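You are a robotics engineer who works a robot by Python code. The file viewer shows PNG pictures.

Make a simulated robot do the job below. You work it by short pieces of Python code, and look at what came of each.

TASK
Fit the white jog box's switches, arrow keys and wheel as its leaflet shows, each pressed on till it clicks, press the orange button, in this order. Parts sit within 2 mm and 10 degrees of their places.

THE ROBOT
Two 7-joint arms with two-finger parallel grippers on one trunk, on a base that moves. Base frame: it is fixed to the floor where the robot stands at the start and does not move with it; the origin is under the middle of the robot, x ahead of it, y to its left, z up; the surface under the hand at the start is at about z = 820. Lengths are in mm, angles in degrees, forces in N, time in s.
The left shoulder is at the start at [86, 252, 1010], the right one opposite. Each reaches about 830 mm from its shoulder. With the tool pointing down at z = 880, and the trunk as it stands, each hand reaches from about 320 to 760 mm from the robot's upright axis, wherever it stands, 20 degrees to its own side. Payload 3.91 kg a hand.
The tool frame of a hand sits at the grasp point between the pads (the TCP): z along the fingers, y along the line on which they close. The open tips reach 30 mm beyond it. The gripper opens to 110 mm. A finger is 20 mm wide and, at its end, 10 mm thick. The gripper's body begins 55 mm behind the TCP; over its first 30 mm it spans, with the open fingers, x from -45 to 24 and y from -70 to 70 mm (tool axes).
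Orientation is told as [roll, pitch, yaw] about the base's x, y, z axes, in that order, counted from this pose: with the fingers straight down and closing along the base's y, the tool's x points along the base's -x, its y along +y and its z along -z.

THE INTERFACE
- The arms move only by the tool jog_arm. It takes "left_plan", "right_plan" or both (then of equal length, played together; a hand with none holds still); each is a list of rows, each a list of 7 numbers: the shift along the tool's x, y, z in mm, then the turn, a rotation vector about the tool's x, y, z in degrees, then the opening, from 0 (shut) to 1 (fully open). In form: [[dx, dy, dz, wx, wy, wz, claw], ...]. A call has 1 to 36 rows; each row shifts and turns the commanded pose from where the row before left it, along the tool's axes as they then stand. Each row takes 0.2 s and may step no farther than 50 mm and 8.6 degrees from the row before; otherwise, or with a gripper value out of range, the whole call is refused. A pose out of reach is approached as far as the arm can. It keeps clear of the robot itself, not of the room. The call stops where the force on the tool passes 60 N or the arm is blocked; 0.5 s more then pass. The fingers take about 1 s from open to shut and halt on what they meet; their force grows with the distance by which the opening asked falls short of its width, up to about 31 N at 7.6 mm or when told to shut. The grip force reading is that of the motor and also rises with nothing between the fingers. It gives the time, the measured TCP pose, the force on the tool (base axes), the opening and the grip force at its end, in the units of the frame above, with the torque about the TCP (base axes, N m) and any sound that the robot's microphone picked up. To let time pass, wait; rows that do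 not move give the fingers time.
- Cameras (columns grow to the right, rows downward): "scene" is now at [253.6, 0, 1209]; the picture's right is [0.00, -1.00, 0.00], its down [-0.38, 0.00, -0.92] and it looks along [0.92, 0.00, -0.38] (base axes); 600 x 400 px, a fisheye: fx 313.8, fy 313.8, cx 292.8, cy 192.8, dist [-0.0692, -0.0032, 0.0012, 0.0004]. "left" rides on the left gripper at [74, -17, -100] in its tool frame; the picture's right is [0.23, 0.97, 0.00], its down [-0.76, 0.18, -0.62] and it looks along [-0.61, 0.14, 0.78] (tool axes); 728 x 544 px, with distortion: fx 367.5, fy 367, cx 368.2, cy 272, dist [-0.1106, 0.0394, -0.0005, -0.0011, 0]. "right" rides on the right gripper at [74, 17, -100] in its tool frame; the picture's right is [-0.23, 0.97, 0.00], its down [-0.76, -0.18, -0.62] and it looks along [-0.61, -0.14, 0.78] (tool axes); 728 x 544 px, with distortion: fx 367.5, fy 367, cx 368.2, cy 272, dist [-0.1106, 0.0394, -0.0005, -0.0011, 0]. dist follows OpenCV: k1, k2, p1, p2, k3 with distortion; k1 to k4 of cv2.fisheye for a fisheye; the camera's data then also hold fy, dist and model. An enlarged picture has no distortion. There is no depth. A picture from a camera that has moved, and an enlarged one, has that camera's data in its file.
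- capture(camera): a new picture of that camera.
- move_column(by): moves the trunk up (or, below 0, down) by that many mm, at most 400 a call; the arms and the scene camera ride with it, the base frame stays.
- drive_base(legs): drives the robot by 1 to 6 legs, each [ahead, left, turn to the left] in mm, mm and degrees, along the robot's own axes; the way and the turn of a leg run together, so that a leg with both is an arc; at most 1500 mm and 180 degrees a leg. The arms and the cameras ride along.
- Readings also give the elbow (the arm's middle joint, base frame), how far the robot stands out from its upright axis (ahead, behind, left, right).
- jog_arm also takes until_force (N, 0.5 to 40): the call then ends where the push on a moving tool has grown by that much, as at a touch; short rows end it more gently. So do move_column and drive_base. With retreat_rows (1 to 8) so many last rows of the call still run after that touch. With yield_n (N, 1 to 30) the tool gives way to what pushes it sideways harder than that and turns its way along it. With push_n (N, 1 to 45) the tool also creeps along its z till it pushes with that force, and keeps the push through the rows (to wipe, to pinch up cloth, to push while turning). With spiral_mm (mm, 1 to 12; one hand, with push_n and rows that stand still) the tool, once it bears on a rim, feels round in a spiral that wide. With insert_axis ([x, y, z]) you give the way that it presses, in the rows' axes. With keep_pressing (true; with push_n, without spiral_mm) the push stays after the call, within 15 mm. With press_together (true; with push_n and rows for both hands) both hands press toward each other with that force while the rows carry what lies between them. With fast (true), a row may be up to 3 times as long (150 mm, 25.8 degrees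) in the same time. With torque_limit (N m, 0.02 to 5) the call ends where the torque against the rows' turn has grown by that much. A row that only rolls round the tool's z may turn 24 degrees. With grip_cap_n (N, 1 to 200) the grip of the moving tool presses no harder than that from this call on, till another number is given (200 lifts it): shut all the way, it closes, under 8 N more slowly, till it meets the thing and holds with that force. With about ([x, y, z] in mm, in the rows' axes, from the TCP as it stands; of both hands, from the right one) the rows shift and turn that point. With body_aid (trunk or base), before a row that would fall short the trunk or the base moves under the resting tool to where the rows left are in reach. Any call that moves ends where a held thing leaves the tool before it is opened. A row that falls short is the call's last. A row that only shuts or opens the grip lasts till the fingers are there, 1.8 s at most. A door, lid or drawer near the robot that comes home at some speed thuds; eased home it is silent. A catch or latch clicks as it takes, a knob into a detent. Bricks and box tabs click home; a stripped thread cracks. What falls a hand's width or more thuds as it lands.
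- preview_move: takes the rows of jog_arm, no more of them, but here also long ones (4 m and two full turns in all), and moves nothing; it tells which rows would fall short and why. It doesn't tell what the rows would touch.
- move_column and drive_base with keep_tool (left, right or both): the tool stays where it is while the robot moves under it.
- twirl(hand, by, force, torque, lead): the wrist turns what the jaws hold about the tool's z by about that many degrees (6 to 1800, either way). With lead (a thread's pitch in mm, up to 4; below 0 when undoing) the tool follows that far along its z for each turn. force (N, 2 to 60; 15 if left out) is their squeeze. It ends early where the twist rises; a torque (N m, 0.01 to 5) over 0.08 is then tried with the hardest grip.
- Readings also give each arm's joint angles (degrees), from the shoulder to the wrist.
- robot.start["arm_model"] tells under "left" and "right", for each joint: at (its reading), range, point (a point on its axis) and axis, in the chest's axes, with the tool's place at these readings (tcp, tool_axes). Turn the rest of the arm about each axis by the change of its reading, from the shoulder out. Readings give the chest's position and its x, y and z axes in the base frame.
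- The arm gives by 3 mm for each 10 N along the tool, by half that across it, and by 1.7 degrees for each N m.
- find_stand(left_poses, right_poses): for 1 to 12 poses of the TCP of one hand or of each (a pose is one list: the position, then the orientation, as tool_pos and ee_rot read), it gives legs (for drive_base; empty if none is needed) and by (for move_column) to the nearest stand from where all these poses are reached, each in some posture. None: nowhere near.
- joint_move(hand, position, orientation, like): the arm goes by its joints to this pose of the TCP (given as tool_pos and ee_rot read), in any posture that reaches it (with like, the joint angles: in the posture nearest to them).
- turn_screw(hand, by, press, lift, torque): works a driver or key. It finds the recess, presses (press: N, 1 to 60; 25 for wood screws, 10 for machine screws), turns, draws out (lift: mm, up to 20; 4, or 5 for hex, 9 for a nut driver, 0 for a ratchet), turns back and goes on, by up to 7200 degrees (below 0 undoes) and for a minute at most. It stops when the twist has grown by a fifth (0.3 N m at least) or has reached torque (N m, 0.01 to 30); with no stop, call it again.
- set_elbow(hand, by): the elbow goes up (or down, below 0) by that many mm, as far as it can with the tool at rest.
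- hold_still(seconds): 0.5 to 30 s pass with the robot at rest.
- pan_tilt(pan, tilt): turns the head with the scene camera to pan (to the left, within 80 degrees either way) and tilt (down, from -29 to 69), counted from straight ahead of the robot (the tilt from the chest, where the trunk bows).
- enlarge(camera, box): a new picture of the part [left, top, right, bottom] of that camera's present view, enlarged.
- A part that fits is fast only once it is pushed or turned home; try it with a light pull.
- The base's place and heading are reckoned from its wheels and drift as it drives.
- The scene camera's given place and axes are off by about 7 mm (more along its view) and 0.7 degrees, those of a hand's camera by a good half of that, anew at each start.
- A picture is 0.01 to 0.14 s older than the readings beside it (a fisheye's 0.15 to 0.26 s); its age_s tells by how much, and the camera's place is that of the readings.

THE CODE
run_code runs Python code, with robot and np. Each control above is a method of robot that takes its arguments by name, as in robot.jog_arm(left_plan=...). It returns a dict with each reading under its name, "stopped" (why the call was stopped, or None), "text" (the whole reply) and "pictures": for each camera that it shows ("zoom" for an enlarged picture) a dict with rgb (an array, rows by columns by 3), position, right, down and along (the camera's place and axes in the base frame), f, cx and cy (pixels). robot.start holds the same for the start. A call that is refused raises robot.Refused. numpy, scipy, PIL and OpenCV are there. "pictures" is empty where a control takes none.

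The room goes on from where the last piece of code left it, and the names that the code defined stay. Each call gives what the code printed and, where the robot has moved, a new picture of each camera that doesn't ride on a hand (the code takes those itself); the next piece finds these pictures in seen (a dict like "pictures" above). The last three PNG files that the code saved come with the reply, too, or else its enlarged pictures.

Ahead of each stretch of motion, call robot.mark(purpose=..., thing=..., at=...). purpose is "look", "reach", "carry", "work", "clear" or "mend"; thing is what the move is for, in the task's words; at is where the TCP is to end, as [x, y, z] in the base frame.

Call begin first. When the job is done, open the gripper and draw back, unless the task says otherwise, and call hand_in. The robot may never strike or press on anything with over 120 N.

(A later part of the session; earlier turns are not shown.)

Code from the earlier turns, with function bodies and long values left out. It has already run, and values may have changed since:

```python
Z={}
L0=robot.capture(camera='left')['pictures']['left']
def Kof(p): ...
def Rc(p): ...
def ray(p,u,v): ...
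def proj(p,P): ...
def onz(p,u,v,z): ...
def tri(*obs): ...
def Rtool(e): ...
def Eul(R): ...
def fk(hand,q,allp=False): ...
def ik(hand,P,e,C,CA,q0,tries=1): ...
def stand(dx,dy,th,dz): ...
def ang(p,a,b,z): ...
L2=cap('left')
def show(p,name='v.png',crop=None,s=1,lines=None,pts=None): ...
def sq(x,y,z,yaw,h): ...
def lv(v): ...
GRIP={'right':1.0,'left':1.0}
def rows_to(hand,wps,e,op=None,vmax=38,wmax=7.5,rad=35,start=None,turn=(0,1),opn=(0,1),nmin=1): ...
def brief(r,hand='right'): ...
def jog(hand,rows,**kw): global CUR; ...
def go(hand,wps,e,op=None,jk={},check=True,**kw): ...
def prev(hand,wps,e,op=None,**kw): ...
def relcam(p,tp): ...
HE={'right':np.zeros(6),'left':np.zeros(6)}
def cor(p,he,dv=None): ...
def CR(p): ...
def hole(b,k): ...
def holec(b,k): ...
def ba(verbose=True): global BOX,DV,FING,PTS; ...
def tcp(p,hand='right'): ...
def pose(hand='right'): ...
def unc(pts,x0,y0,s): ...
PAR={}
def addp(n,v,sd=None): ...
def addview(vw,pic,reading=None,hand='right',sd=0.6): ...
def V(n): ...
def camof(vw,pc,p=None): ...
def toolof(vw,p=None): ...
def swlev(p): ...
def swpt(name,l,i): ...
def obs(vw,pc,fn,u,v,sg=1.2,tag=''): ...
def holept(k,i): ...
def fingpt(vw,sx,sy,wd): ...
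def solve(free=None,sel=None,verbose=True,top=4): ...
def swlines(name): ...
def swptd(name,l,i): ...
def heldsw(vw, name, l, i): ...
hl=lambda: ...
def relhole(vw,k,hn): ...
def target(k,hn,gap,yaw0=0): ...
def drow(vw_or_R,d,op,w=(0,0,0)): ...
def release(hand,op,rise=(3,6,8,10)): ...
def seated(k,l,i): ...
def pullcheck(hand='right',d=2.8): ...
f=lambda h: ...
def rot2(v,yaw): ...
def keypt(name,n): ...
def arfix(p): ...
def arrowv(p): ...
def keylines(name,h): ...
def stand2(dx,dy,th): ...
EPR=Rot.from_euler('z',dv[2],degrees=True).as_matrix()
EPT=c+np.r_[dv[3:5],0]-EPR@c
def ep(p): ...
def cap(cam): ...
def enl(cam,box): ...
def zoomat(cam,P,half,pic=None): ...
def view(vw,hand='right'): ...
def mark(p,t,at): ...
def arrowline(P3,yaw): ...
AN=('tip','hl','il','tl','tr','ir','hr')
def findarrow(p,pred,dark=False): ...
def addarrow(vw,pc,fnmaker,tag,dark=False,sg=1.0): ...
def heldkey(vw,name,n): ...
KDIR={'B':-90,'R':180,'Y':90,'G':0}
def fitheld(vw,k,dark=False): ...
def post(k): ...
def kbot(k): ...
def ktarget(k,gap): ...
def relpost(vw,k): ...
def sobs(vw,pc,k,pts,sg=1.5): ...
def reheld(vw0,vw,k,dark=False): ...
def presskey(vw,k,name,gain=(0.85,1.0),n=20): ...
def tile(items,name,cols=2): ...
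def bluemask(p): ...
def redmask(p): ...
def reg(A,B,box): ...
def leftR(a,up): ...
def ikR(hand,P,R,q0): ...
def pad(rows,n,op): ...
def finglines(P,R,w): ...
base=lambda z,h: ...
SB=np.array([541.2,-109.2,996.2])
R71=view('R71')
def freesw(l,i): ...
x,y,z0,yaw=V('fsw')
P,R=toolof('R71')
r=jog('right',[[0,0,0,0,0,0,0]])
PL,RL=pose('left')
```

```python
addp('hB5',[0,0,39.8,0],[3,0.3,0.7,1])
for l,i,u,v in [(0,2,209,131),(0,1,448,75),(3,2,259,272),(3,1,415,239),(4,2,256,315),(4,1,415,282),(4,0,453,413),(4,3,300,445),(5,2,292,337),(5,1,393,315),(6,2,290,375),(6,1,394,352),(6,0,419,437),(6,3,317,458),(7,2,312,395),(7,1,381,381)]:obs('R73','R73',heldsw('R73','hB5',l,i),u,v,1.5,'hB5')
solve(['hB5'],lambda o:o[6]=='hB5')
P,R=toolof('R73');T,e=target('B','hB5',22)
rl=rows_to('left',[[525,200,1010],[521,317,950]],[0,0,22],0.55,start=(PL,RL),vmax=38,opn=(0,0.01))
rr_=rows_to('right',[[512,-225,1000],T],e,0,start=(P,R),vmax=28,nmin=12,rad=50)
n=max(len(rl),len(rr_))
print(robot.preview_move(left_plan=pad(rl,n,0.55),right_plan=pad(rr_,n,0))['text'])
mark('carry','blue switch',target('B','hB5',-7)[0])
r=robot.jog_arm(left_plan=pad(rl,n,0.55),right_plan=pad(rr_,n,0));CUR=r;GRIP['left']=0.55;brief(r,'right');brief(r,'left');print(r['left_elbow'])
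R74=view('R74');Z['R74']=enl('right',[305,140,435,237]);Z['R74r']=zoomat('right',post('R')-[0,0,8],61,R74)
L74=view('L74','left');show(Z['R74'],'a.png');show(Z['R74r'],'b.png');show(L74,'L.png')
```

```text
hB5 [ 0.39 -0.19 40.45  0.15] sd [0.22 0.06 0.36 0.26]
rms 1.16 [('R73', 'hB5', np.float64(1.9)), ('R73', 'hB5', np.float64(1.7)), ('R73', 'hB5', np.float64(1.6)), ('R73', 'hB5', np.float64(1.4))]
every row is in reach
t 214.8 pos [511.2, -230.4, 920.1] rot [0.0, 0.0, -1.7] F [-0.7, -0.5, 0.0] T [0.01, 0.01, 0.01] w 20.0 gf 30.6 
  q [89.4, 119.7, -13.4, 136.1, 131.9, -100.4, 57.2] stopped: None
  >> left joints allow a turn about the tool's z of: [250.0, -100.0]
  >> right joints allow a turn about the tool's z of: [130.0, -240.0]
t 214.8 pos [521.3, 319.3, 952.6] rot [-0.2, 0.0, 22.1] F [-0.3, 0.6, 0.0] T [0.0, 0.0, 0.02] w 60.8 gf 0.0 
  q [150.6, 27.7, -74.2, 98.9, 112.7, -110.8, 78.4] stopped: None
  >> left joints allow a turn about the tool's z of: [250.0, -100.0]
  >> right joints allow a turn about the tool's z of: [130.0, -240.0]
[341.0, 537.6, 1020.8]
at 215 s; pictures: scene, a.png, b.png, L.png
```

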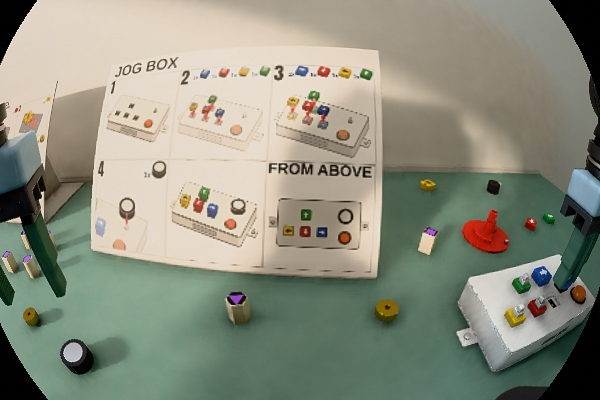

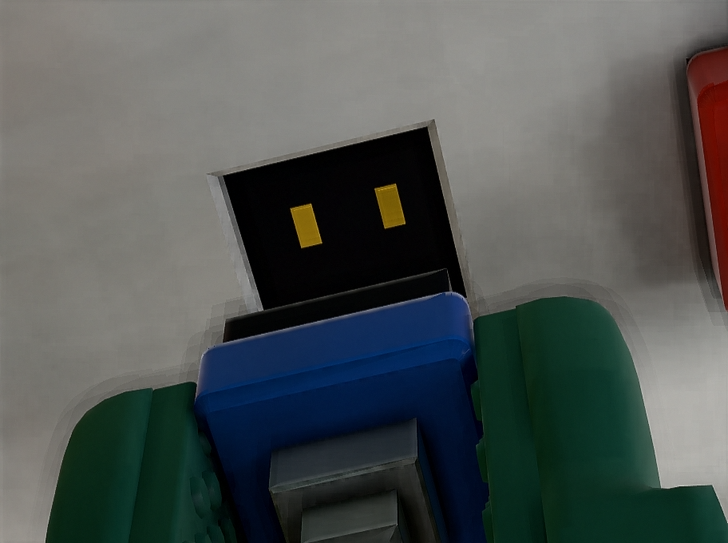

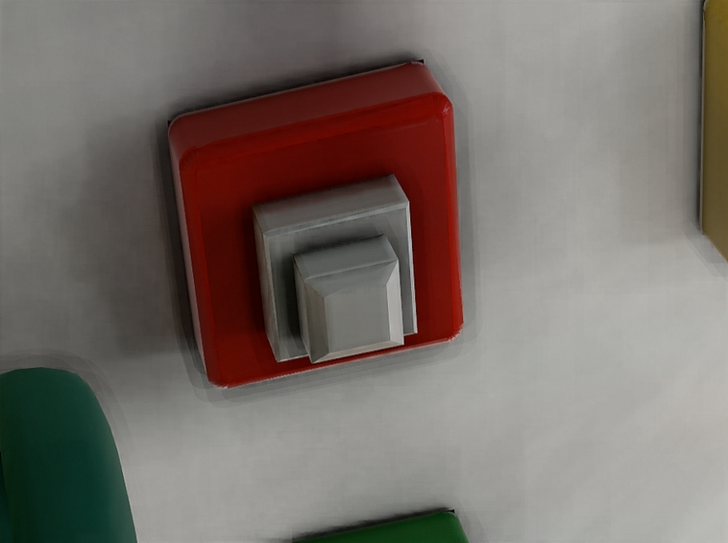

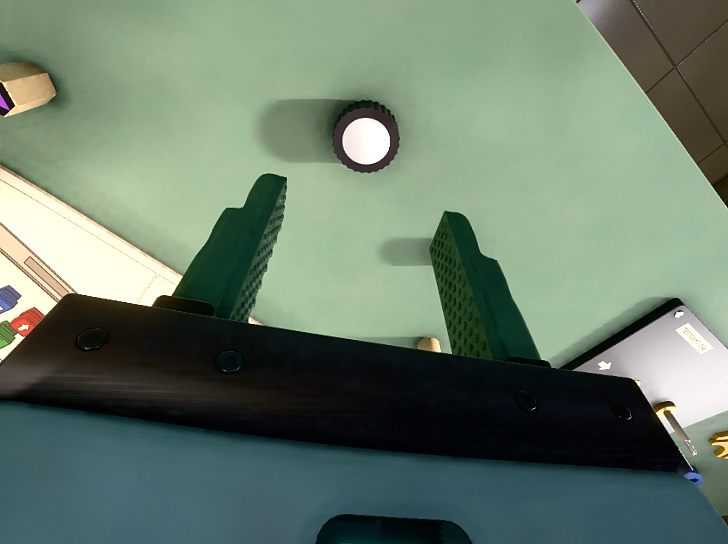

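```python
sobs('R74','R74r','R',[('h',2,168,121),('h',1,424,59),(3,2,253,207),(3,1,394,174),(4,2,263,233),(4,1,409,201),(4,0,418,333),(4,3,277,362),(6,2,303,278),(6,1,398,258),(6,0,404,343),(6,3,313,363),(7,2,324,295),(7,1,387,282)])
sobs('R74','R74r','G',[('h',1,455,509)]);sobs('R74','R74','B',[('h',2,207,174),('h',1,434,119)])
solve(['dvR74'],lambda o:o[0]=='R74')
print(relhole('R74','B','hB5'))
T,e=target('B','hB5',2.5)
go('right',[T],e,0,start=toolof('R74'),vmax=5,jk=dict(until_force=3))
R75=view('R75');print(T,toolof('R75')[0]);Z['R75']=enl('right',[305,140,435,237]);Z['R75r']=zoomat('right',post('R')-[0,0,8],61,R75)
```

```text
dvR74 [ 0.03 -0.01 -0.06  2.19  0.33  0.1 ] sd [0.07 0.07 0.07 0.24 0.22 0.27]
rms 0.93 [('R74r', 'sR32', np.float64(1.9)), ('R74r', 'sR72', np.float64(1.5)), ('R74r', 'sR62', np.float64(1.4)), ('R74r', 'sR71', np.float64(1.3))]
(array([ -2.45,  -0.46, -21.34]), array([-0.04, -0.04, -1.64]))
t 216.5 pos [510.3, -232.3, 902.5] rot [0.0, -0.1, -1.7] F [-0.3, -0.6, 0.5] T [0.01, 0.01, 0.0] w 20.0 gf 31.4 
  q [91.8, 119.7, -18.3, 138.8, 129.6, -98.1, 57.2] stopped: None
  >> right joints allow a turn about the tool's z of: [130.0, -240.0]
[ 509.28 -230.61  902.52] [ 508.93 -231.41  902.57]
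at 216 s; pictures: scene, 535_zoom.png, 536_zoom.png
```

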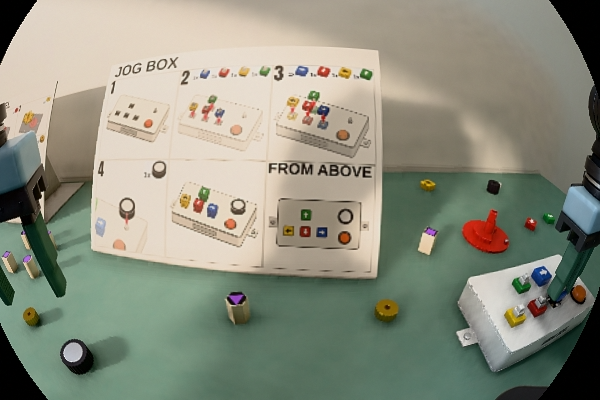

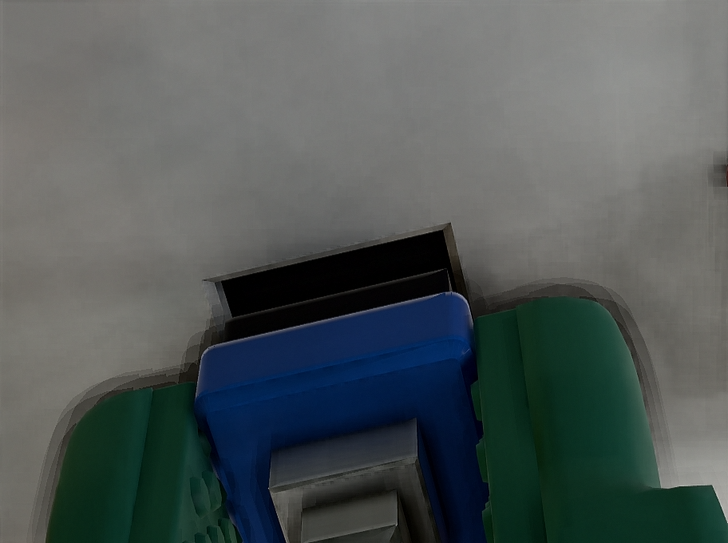

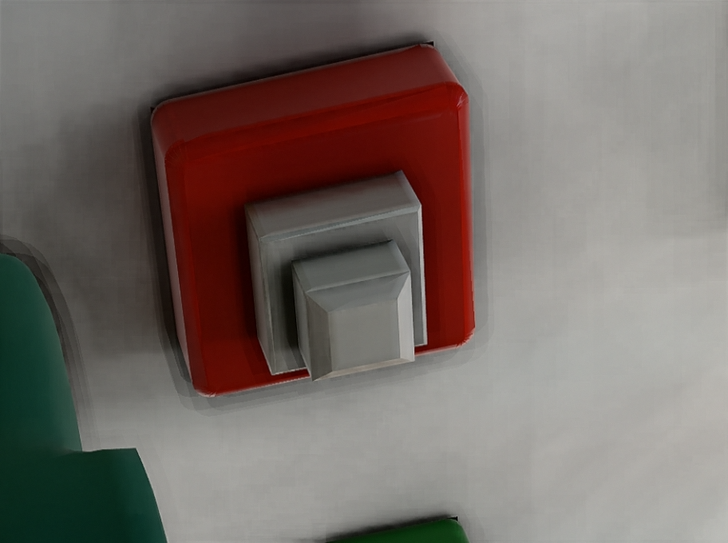

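```python
sobs('R75','R75r','R',[('h',2,150,107),('h',1,434,41),(3,2,246,206),(3,1,402,170),(4,2,259,238),(4,1,421,205),(4,0,427,343),(4,3,272,375),(6,2,304,292),(6,1,409,271),(6,0,414,359),(6,3,312,381),(7,2,328,311),(7,1,397,298)])
sobs('R75','R75r','G',[('h',1,458,516)]);sobs('R75','R75','B',[('h',2,203,281),('h',1,450,222)])
solve(['dvR75'],lambda o:o[0]=='R75')
d,e=relhole('R75','B','hB5');print(d,e)
c=np.array([d[0]*0.85,d[1],0]);assert np.linalg.norm(c)<2
mark('work','blue switch',target('B','hB5',-7)[0])
r=jog('right',[drow('R75',d_,0) for d_ in(c*0.7+[0,0,-0.6],c*0.3+[0,0,-1.0],[0,0,-1.4],[0,0,-2],[0,0,-2],[0,0,-2])],until_force=5)
z=pose()[0][2];print(z)
if z<897:r=jog('right',[[0,0,0,0,0,0,0]]*5,push_n=20)
R76=view('R76');print(toolof('R76')[0]);Z['R76']=enl('right',[305,155,435,252]);Z['S76']=zoomat('scene',post('B'),25)
```

```text
dvR75 [ 0.01 -0.03 -0.04  1.36  0.   -0.02] sd [0.07 0.07 0.06 0.22 0.2  0.23]
rms 0.9 [('R75r', 'sR32', np.float64(2.1)), ('R75r', 'sR63', np.float64(1.1)), ('R75r', 'sR62', np.float64(1.1)), ('R75r', 'G1', np.float64(1.1))]
[-1.3  -0.01 -2.64] [ 0.05 -0.07 -1.66]
t 218.1 pos [508.3, -231.3, 898.5] rot [-0.1, -0.1, -1.7] F [0.6, -0.7, 0.3] T [0.01, -0.02, -0.02] w 20.0 gf 31.4 
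  q [92.4, 120.0, -19.2, 139.5, 129.4, -97.6, 57.2] stopped: stopped in row 6 (right hand): the force on the tool changed by as much as was asked; the commanded pose now lies on the row's line, as far along as the tool got
  >> right joints allow a turn about the tool's z of: [130.0, -240.0]
  >> stopped in row 6 (right hand): the force on the tool changed by as much as was asked; the commanded pose now lies on the row's line, as far along as the tool got
899.7933624688826
[ 507.31 -231.04  899.15]
at 218 s; pictures: scene, 541_zoom.png, 543_zoom.png
```

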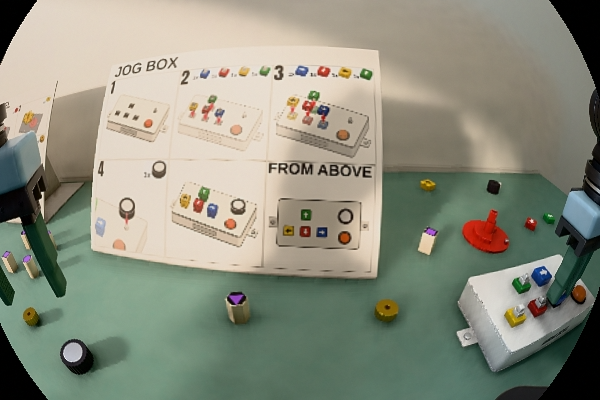

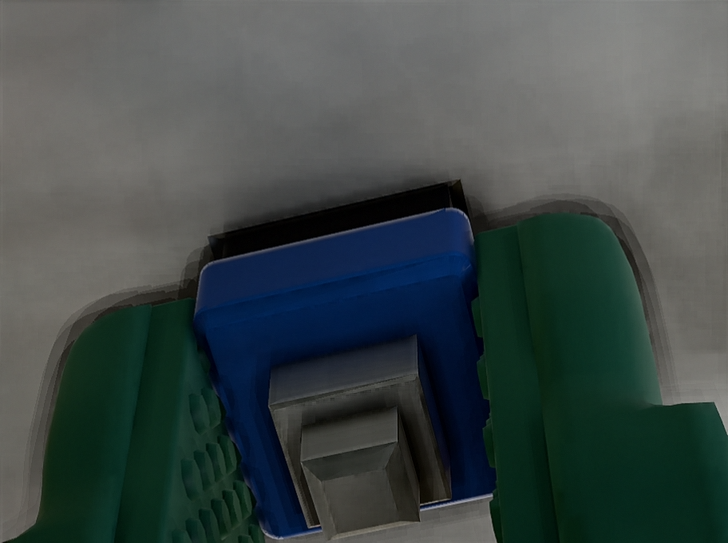

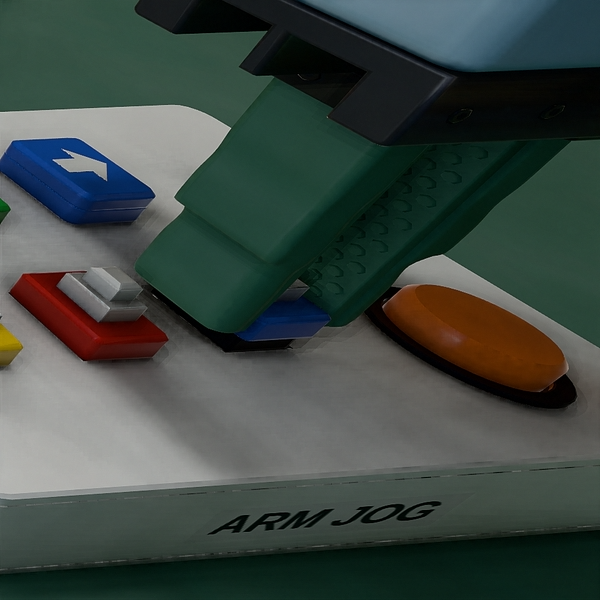

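```python
jog('right',[[0,0,0,0,0,0,0]]*3,push_n=25,spiral_mm=2)
R77=view('R77');print(toolof('R77')[0]);Z['R77']=enl('right',[305,155,435,252]);Z['S77']=zoomat('scene',post('B'),25)
```

```text
t 220.4 pos [508.9, -231.6, 892.6] rot [0.1, -0.1, -1.7] F [-1.8, 2.5, 3.1] T [0.04, 0.04, 0.02] w 20.0 gf 31.0 
  q [93.0, 120.3, -21.2, 140.1, 128.4, -96.4, 56.8] stopped: stopped in row 3 (right hand): it sank and bears again, or is held from two sides; the commanded pose is now the measured one
  >> left_mean force: [0.06, 0.06, 0.0]
  >> right_mean force: [1.07, -0.65, 9.28]
  >> right joints allow a turn about the tool's z of: [130.0, -240.0]
  >> the right tool went since the first touch: [0.6, -0.2, -6.3]
  >> heard: snap
  >> stopped in row 3 (right hand): it sank and bears again, or is held from two sides; the commanded pose is now the measured one
[ 507.85 -231.05  893.35]
at 220 s; pictures: scene, 547_zoom.png, 549_zoom.png
```

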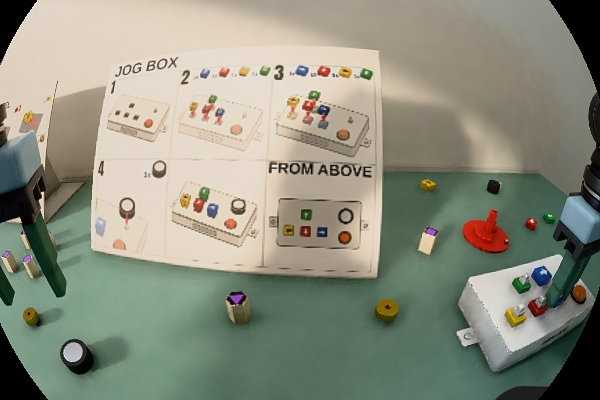

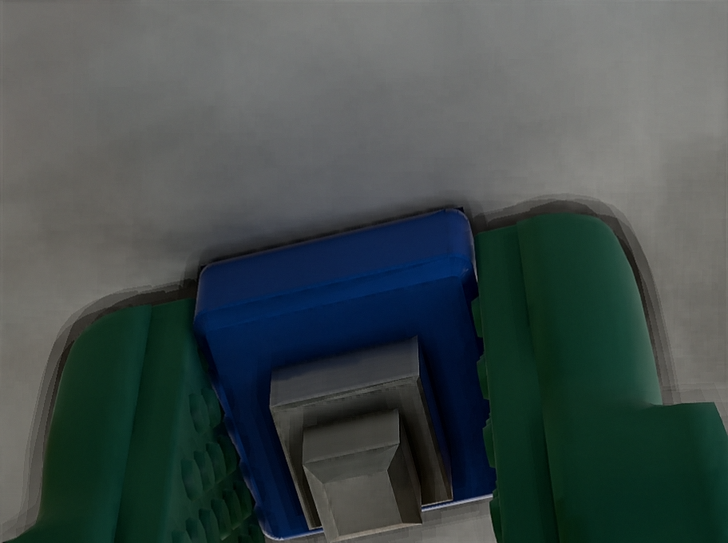

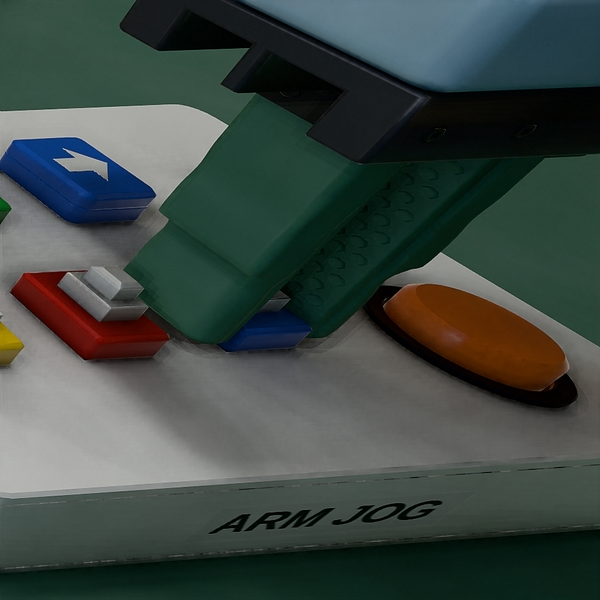

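```python
r=jog('right',[drow('R77',[-0.2,0.35,1.0],0),drow('R77',[0,0,0.8],0),[0,0,0,0,0,0,0],[0,0,0,0,0,0,0]])
if r['right_mean force'][2]<-1.2 and 'pop' not in r['text']:
    P,R=pose();mark('clear','blue switch',P+[0,0,29])
    jog('right',release('right',0.27))
    P,R=pose();PKc=np.array([551.9,-234.6,859.6]);mark('reach','blue arrow key',PKc+[0,0,33.5]);GRIP['right']=0.31
    go('right',[P+[8,0,7],PKc+[0,0,62]],[0,0,-1.7],0.31,start=(P,R),vmax=14)
    R78=view('R78');print(toolof('R78')[0]);Z['R78']=zoomat('right',PKc+[0,0,10],61,R78);Z['R78b']=zoomat('right',post('B')-[0,0,8],61,R78)
```

```text
t 221.8 pos [509.0, -231.6, 892.6] rot [0.1, 0.0, -1.7] F [-2.9, 3.7, -0.9] T [0.08, 0.07, 0.01] w 20.0 gf 31.1 
  q [92.9, 120.2, -21.0, 140.1, 128.5, -96.5, 56.8] stopped: None
  >> left_mean force: [-0.1, 0.0, -0.3]
  >> right_mean force: [-0.5, 0.66, 0.2]
  >> right joints allow a turn about the tool's z of: [130.0, -240.0]
at 222 s; pictures: scene
```

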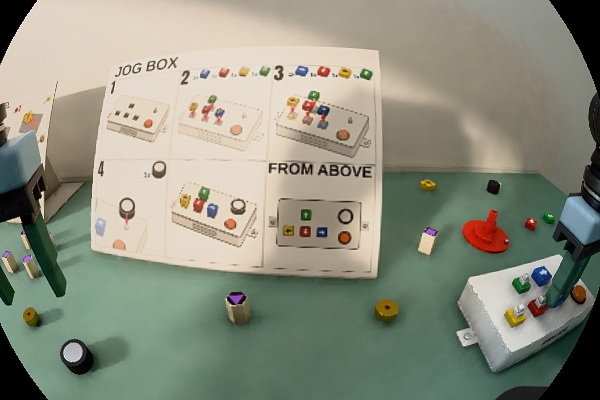

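```python
r=jog('right',[[0,0,-0.8,0,0,0,0]]+[[0,0,0,0,0,0,0]]*4);print(r['chest position'],r['left_contact_force'],r['right_elbow'])
```

```text
t 223.5 pos [509.4, -231.6, 893.9] rot [0.0, -0.2, -1.8] F [0.2, -0.1, -0.5] T [0.01, -0.02, 0.03] w 20.0 gf 31.0 
  q [92.7, 120.3, -20.5, 140.0, 128.7, -96.7, 56.9] stopped: None
  >> left_mean force: [0.08, -0.07, 0.02]
  >> right_mean force: [-0.14, 0.28, 0.1]
  >> right joints allow a turn about the tool's z of: [130.0, -240.0]
  >> heard: pop
[201.5, 73.7, 924.1] [0.3, -0.6, 0.2] [315.4, -465.0, 1027.8]
at 224 s; pictures: scene
```

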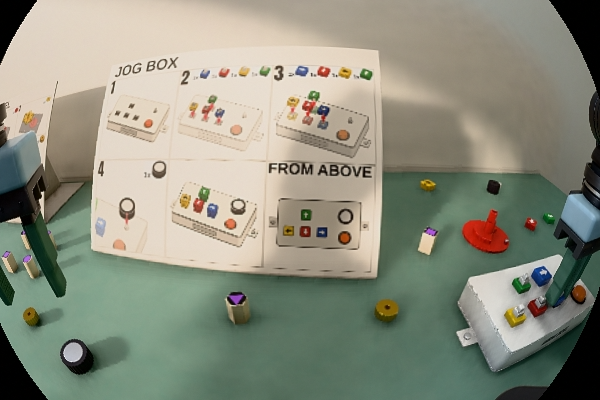

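```python
P,R=pose();mark('mend','blue switch',P+[0,0,8])
jog('right',[[0,0,-z_,0,0,0,0] for z_ in(1.5,2.5,2.5,1.8)])
R78=view('R78');print(toolof('R78')[0]);Z['R78']=enl('right',[305,140,435,237]);Z['R78r']=zoomat('right',post('R')-[0,0,8],61,R78)
```

```text
t 224.7 pos [509.7, -231.2, 903.1] rot [0.0, -0.2, -1.8] F [-0.1, 0.5, 0.6] T [0.01, 0.02, 0.0] w 20.0 gf 31.3 
  q [92.0, 120.3, -18.4, 138.9, 129.8, -97.7, 56.9] stopped: None
  >> right joints allow a turn about the tool's z of: [130.0, -240.0]
[ 508.44 -230.35  903.78]
at 225 s; pictures: scene, 558_zoom.png, 559_zoom.png
```

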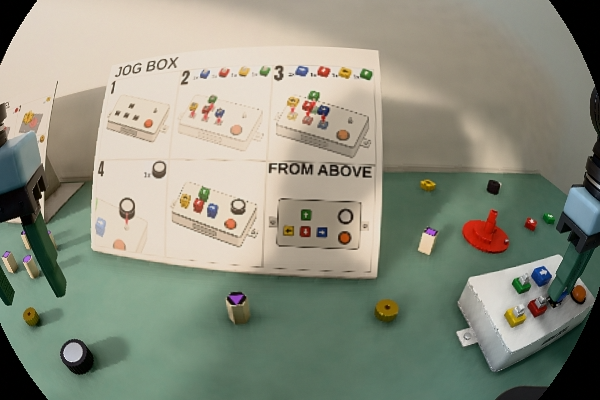

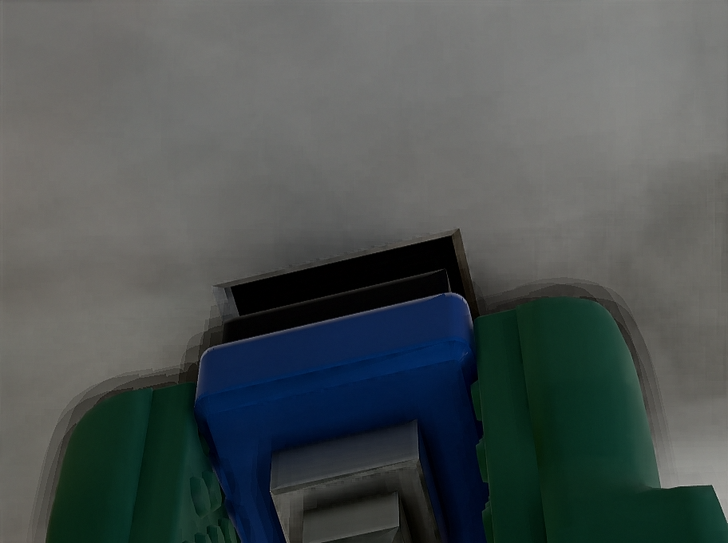

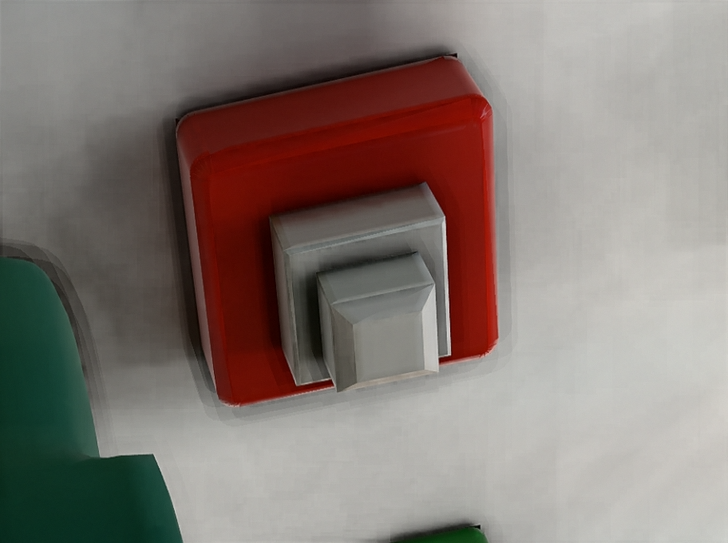

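```python
mark('work','blue switch',target('B','hB5',-7)[0])
jog('right',[drow('R78',[-0.2,0.2,-1.5],0),drow('R78',[0,0,-2],0)],until_force=5)
r=jog('right',[[0,0,0,0,0,0,0]]*3,push_n=25,spiral_mm=2)
Z['R79']=enl('right',[305,155,435,252])
if 'snap' in r['text'] and 'pop' not in r['text']:
    r=jog('right',[[0,0,0,0,0,0,0]]+[[0,0,-z_,0,0,0,0] for z_ in(1.2,1.5,1.5)],grip_cap_n=3)
print(pose()[0]);Z['R80']=enl('right',[305,155,435,252]);Z['S80']=zoomat('scene',post('B'),25)
```

```text
t 225.5 pos [508.9, -232.0, 899.1] rot [0.0, -0.2, -1.8] F [-0.5, -0.6, -0.2] T [-0.04, 0.0, 0.0] w 20.0 gf 30.9 
  q [92.3, 120.3, -19.4, 139.4, 129.3, -97.2, 56.8] stopped: None
  >> right joints allow a turn about the tool's z of: [130.0, -240.0]
t 227.8 pos [509.6, -231.4, 892.3] rot [0.0, 0.0, -1.7] F [-2.4, 0.7, 1.6] T [0.01, 0.03, 0.01] w 20.0 gf 30.6 
  q [92.5, 120.4, -20.8, 140.1, 128.5, -96.3, 56.8] stopped: stopped in row 3 (right hand): it sank and bears again, or is held from two sides; the commanded pose is now the measured one
  >> left_mean force: [0.1, 0.0, -0.01]
  >> right_mean force: [0.18, -0.11, 7.24]
  >> right joints allow a turn about the tool's z of: [130.0, -240.0]
  >> the right tool went since the first touch: [0.1, 0.1, -0.8]
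  >> heard: snap
  >> stopped in row 3 (right hand): it sank and bears again, or is held from two sides; the commanded pose is now the measured one
t 229.1 pos [510.4, -231.2, 895.0] rot [0.1, 0.3, -1.8] F [-0.5, 1.6, -0.5] T [0.01, 0.07, 0.02] w 21.0 gf 3.1 
  q [91.9, 120.2, -19.9, 139.4, 129.0, -96.8, 56.7] stopped: None
  >> right joints allow a turn about the tool's z of: [130.0, -240.0]
  >> heard: pop
[ 508.25 -228.58  895.34]
at 229 s; pictures: scene, 563_zoom.png, 566_zoom.png, 568_zoom.png
```

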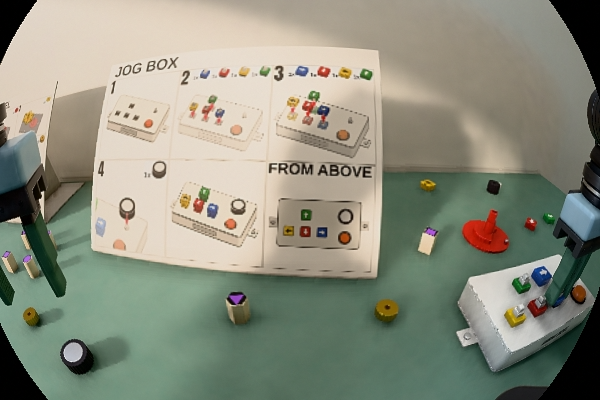

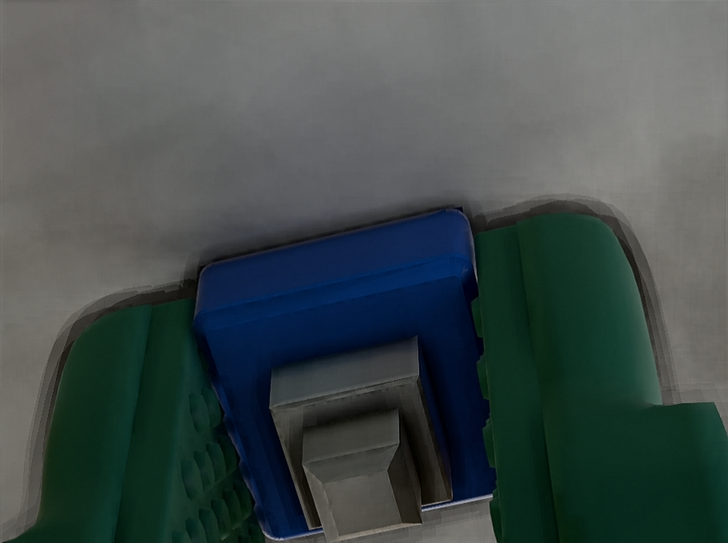

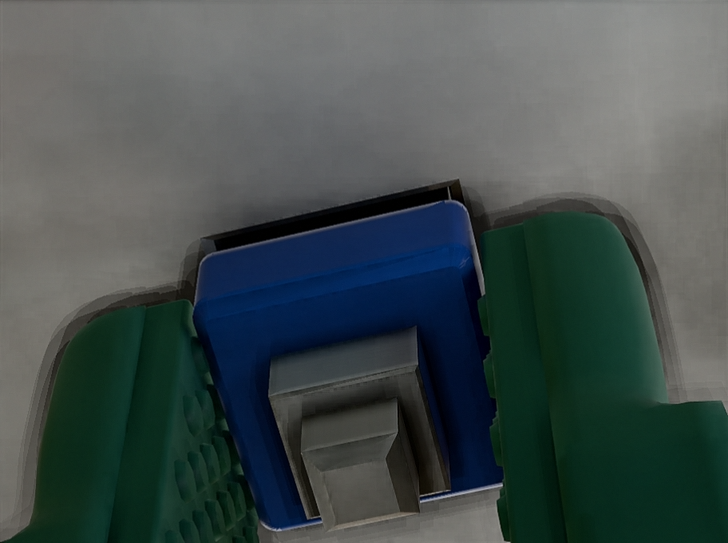

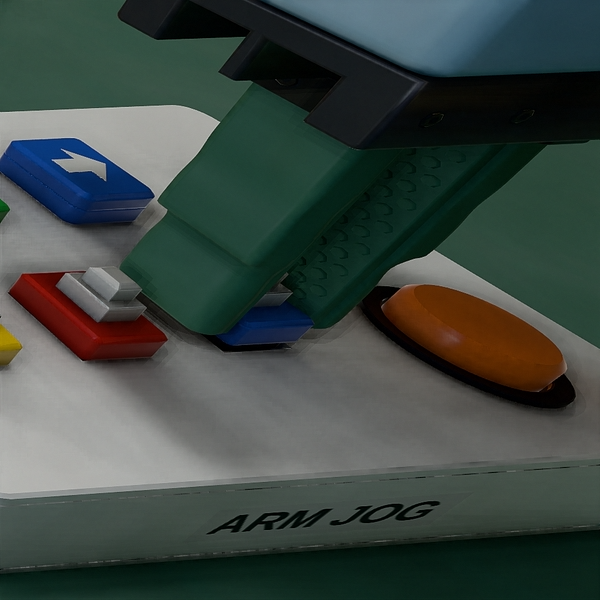

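```python
P,R=pose();mark('mend','blue switch',P+[0,0,8])
jog('right',[[0,0,0,0,0,0,0]]+[[0,0,-z_,0,0,0,0] for z_ in(1.5,2.5,2.5,1.8)],grip_cap_n=200)
R81=view('R81');print(toolof('R81')[0]);Z['R81']=enl('right',[305,140,435,237]);Z['R81r']=zoomat('right',post('R')-[0,0,8],61,R81)
```

```text
t 230.4 pos [509.8, -231.9, 904.4] rot [-0.1, -0.3, -1.7] F [0.0, 0.1, -0.3] T [-0.01, 0.03, -0.05] w 20.0 gf 28.4 
  q [91.7, 120.5, -18.2, 138.6, 129.9, -97.7, 56.5] stopped: None
  >> right joints allow a turn about the tool's z of: [130.0, -240.0]
[ 508.7  -231.6   904.34]
at 230 s; pictures: scene, 573_zoom.png, 574_zoom.png
```

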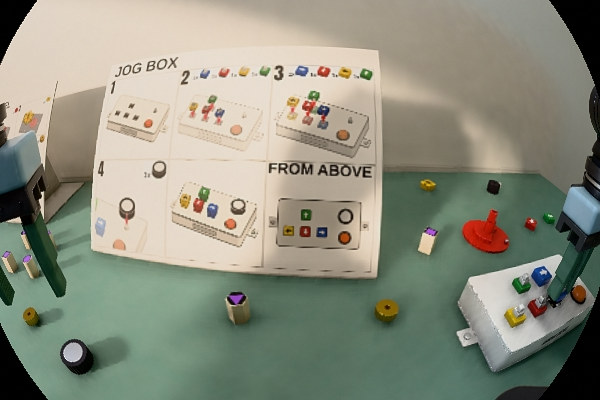

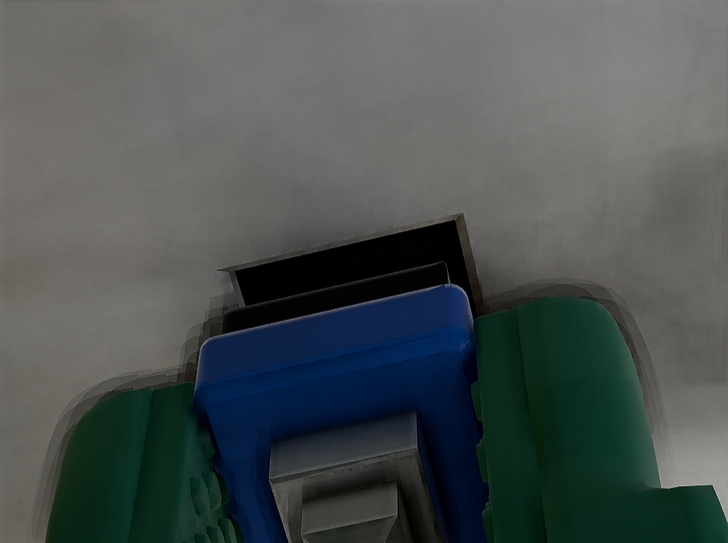

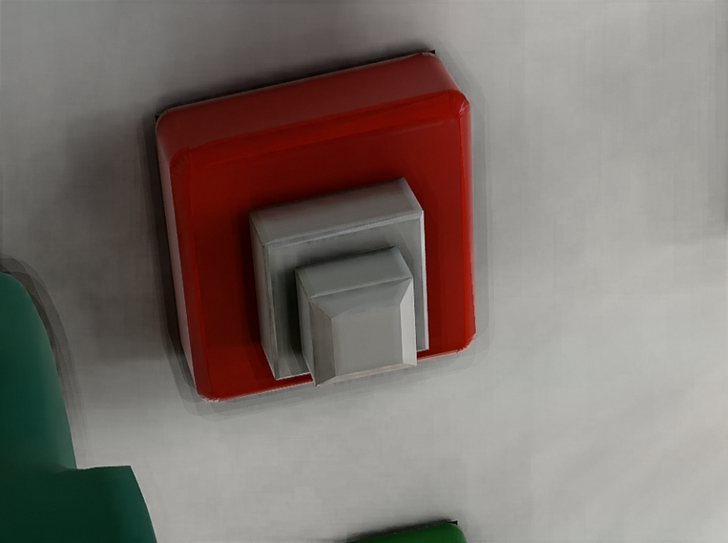

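```python
sobs('R81','R81r','R',[('h',2,154,116),('h',1,435,49),(3,2,250,212),(3,1,404,177),(4,2,263,244),(4,1,423,210),(4,0,429,347),(4,3,276,380),(6,2,308,298),(6,1,412,277),(6,0,416,364),(6,3,316,386),(7,2,331,317),(7,1,400,304)])
sobs('R81','R81r','G',[('h',1,457,521)]);sobs('R81','R81','B',[('h',2,218,270),('h',1,463,212)])
solve(['dvR81'],lambda o:o[0]=='R81')
addp('hB6',V('hB5')+[0,0,1,0],[3,1,0.6,0.7])
for l,i,u,v in [(0,2,225,314),(0,1,445,261)]:obs('R81','R81',heldsw('R81','hB6',l,i),u,v,1.5,'hB6')
solve(['hB6'],lambda o:o[6]=='hB6')
d,e=relhole('R81','B','hB6');print(d,e)
c=np.array([d[0]*0.5,d[1]*0.9,0]);assert np.linalg.norm(c)<2
mark('work','blue switch',target('B','hB6',-7)[0])
jog('right',[drow('R81',d_,0) for d_ in(c*0.7+[0,0,-1],c*0.3+[0,0,-1.5],[0,0,-1.5])],until_force=5)
r=jog('right',[[0,0,0,0,0,0,0]]*3,push_n=25,spiral_mm=2)
if 'snap' in r['text'] and 'pop' not in r['text']:
    P,R=pose();mark('clear','blue switch',P+[0,0,29])
    r=jog('right',release('right',0.28))
R82=view('R82');print(toolof('R82')[0]);Z['R82']=zoomat('right',post('B')-[0,0,8],61,R82);Z['S82']=zoomat('scene',post('B'),25)
```

```text
dvR81 [-0.01 -0.04 -0.02  0.87 -0.2   0.24] sd [0.07 0.07 0.06 0.22 0.2  0.24]
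rms 0.91 [('R81r', 'sR32', np.float64(1.7)), ('R81r', 'R2', np.float64(1.5)), ('R81r', 'sR40', np.float64(1.3)), ('R81r', 'sR63', np.float64(1.2))]
hB6 [ 0.4  -0.07 41.46  0.46] sd [0.27 0.13 0.55 0.45]
rms 0.26 [('R81', 'hB6', np.float64(0.3)), ('R81', 'hB6', np.float64(0.3))]
[-0.97  0.89 -3.54] [ 0.02 -0.18 -1.69]
t 231.3 pos [508.4, -230.9, 899.4] rot [-0.1, -0.2, -1.7] F [0.2, -0.3, 0.1] T [0.01, 0.02, -0.01] w 20.0 gf 28.5 
  q [92.0, 120.5, -18.9, 139.3, 129.6, -97.1, 56.8] stopped: None
  >> right joints allow a turn about the tool's z of: [130.0, -240.0]
t 233.6 pos [510.8, -231.4, 893.6] rot [0.0, 0.1, -1.7] F [-2.5, 0.4, 0.1] T [0.0, 0.07, 0.02] w 20.0 gf 28.4 
  q [92.1, 120.6, -20.5, 139.9, 128.7, -96.2, 56.6] stopped: stopped in row 3 (right hand): it sank and bears again, or is held from two sides; the commanded pose is now the measured one
  >> left_mean force: [0.01, -0.19, 0.07]
  >> right_mean force: [0.59, -0.25, 7.23]
  >> right joints allow a turn about the tool's z of: [130.0, -240.0]
  >> the right tool went since the first touch: [0.6, -0.4, -0.8]
  >> heard: snap
  >> stopped in row 3 (right hand): it sank and bears again, or is held from two sides; the commanded pose is now the measured one
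t 235.3 pos [509.1, -231.0, 920.0] rot [0.0, 0.2, -1.7] F [-0.1, -0.2, 0.7] T [-0.03, -0.01, 0.0] w 31.0 gf 0.0 
  q [89.7, 121.0, -14.2, 136.5, 132.4, -99.5, 56.3] stopped: None
  >> right joints allow a turn about the tool's z of: [130.0, -240.0]
[ 508.11 -230.67  919.93]
at 235 s; pictures: scene, 581_zoom.png, 583_zoom.png
```

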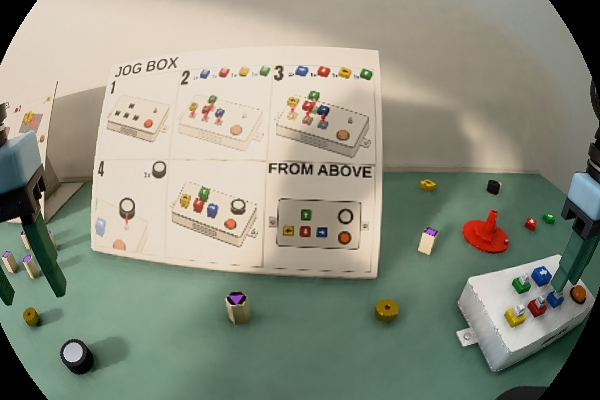

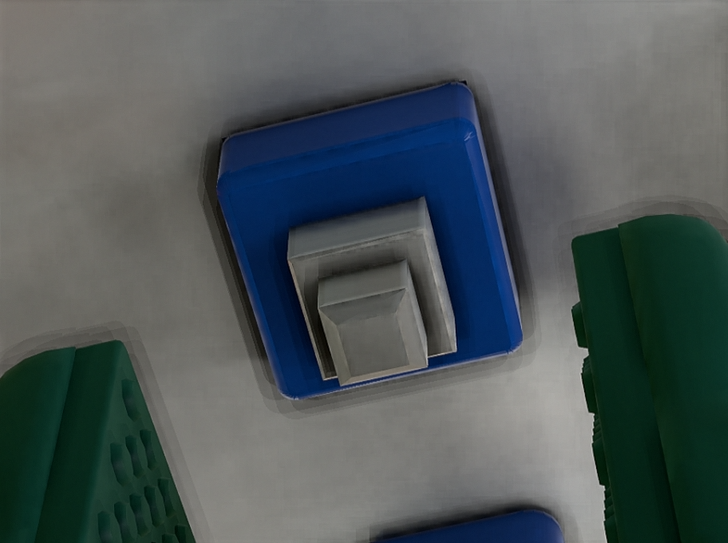

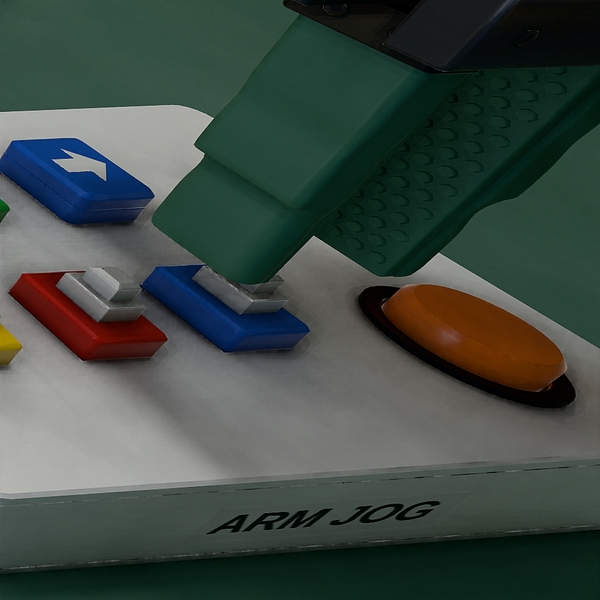

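```python
for n in ['box','tz','sw','shaft','seat','inY','inR','inB','inG','ar','kh','Gk','Bk','Rk','hkB','fing','heright','heleft','dvR82']: print(n,V(n))
print(KDIR,EPR,EPT,AN)
```

```text
box [ 510.12 -188.89  859.58   -1.68   10.14   41.92]
tz [820.04]
sw [ 9.01  5.46  3.44  2.27 15.91 21.63 26.53 27.71]
shaft [ 549.24 -290.14  875.25]
seat [6.85]
inY [-0.04 -0.02  0.06]
inR [-0.   -0.03 -0.49]
inB [ 0.04 -0.02  0.29]
inG [ 0.02 -0.02 -0.2 ]
ar [ 7.96  0.03  6.8   2.64 -8.  ]
kh [12.24]
Gk [ 723.84 -476.42   76.11]
Bk [ 753.81 -562.65  -12.63]
Rk [ 716.85 -393.97  123.66]
hkB [ -0.72  -0.16  21.57 -89.48]
fing [ 9.73  0.74 30.27]
heright [ 0.07 -0.56  0.63  0.64 -0.49 -6.5 ]
heleft [-0.09  0.08  0.11  1.62  0.3   3.55]
dvR82 [ 0.    0.    0.   -0.6  -0.26  0.07]
{'B': -90, 'R': 180, 'Y': 90, 'G': 0} [[ 1. -0.  0.]
 [ 0.  1.  0.]
 [ 0.  0.  1.]] [-2.03 -0.92  0.  ] ('tip', 'hl', 'il', 'tl', 'tr', 'ir', 'hr')
at 235 s; pictures: none, as the robot has not moved
```

```python
p=view('R83');show(p,'a.png',s=1.5)
s=cap('scene');Z['S83']=s;show(s,'b.png',s=2)
```

```text
at 235 s; pictures: a.png, b.png
```

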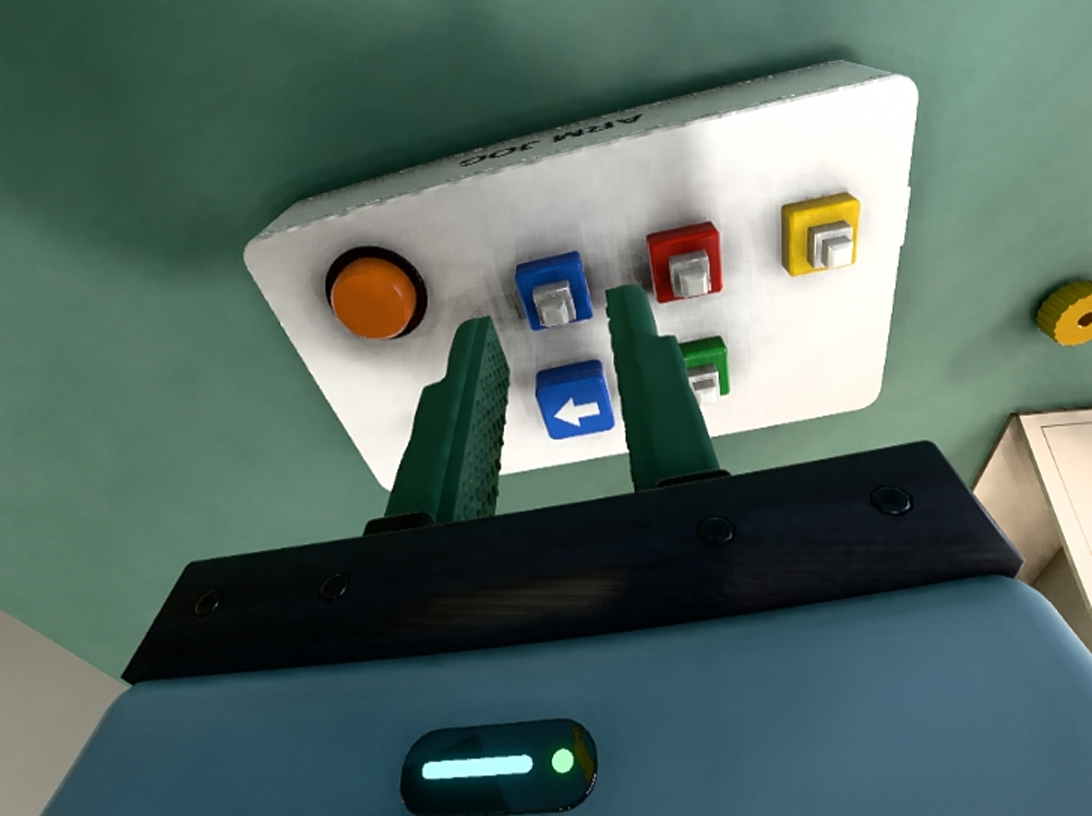

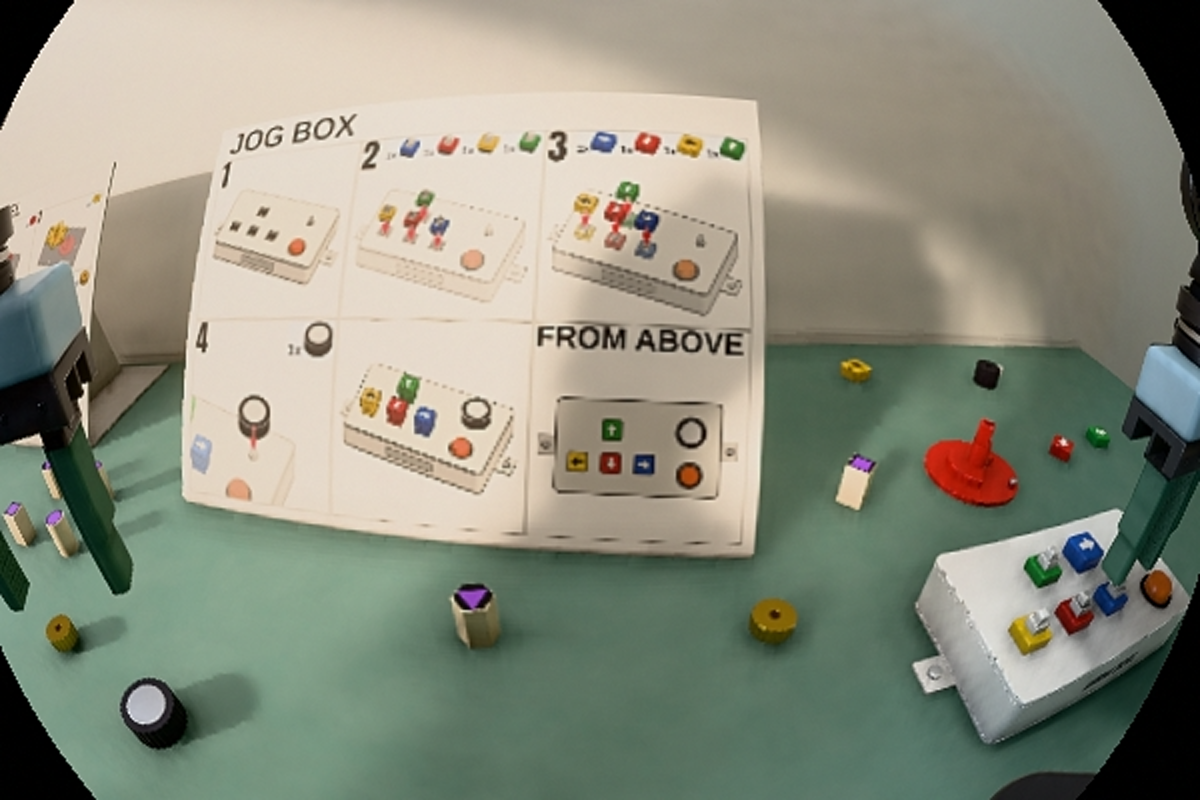

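```python
Z['R83a']=enl('right',[325,150,447,241]);Z['R83b']=enl('right',[410,130,532,221]);Z['R83c']=enl('right',[490,110,612,201]);Z['R83k']=enl('right',[322,220,444,311])
print(Z['R83a']['rgb'].shape)
pp={n:V(n) for n in PAR}
def swl(k,ls=(3,4,6,7)):
    return [np.array([seated(k,l,i)(pp) for i in (0,1,2,3,0)]) for l in ls]
for pc,k in (('R83a','B'),('R83b','R'),('R83c','Y')):
    c=camof('R83',pc)
    for l in (4,6,7): print(pc,l,np.round(proj(c,np.array([seated(k,l,i)(pp) for i in range(4)])),1).tolist())
    show(Z[pc],pc+'.png')
```

```text
(543, 728, 3)
R83a 4 [[353.2, 386.8], [322.1, 265.0], [184.9, 296.7], [220.9, 416.1]]
R83a 6 [[324.3, 401.5], [303.7, 324.0], [215.7, 343.9], [238.4, 420.5]]
R83a 7 [[306.3, 399.5], [292.4, 348.3], [234.3, 361.4], [249.1, 412.1]]
R83b 4 [[373.5, 394.4], [365.6, 266.8], [221.7, 298.1], [235.3, 423.3]]
R83b 6 [[360.1, 405.5], [354.6, 324.1], [262.2, 343.9], [270.1, 424.3]]
R83b 7 [[347.0, 402.2], [343.2, 348.4], [282.2, 361.4], [287.1, 414.7]]
R83c 4 [[443.6, 395.6], [457.2, 264.6], [309.1, 298.2], [301.7, 426.5]]
R83c 6 [[446.5, 403.3], [455.3, 319.6], [360.1, 340.8], [353.9, 423.4]]
R83c 7 [[438.7, 399.0], [444.3, 343.7], [381.4, 357.7], [376.9, 412.4]]
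at 235 s; pictures: R83a.png, R83b.png, R83c.png
```

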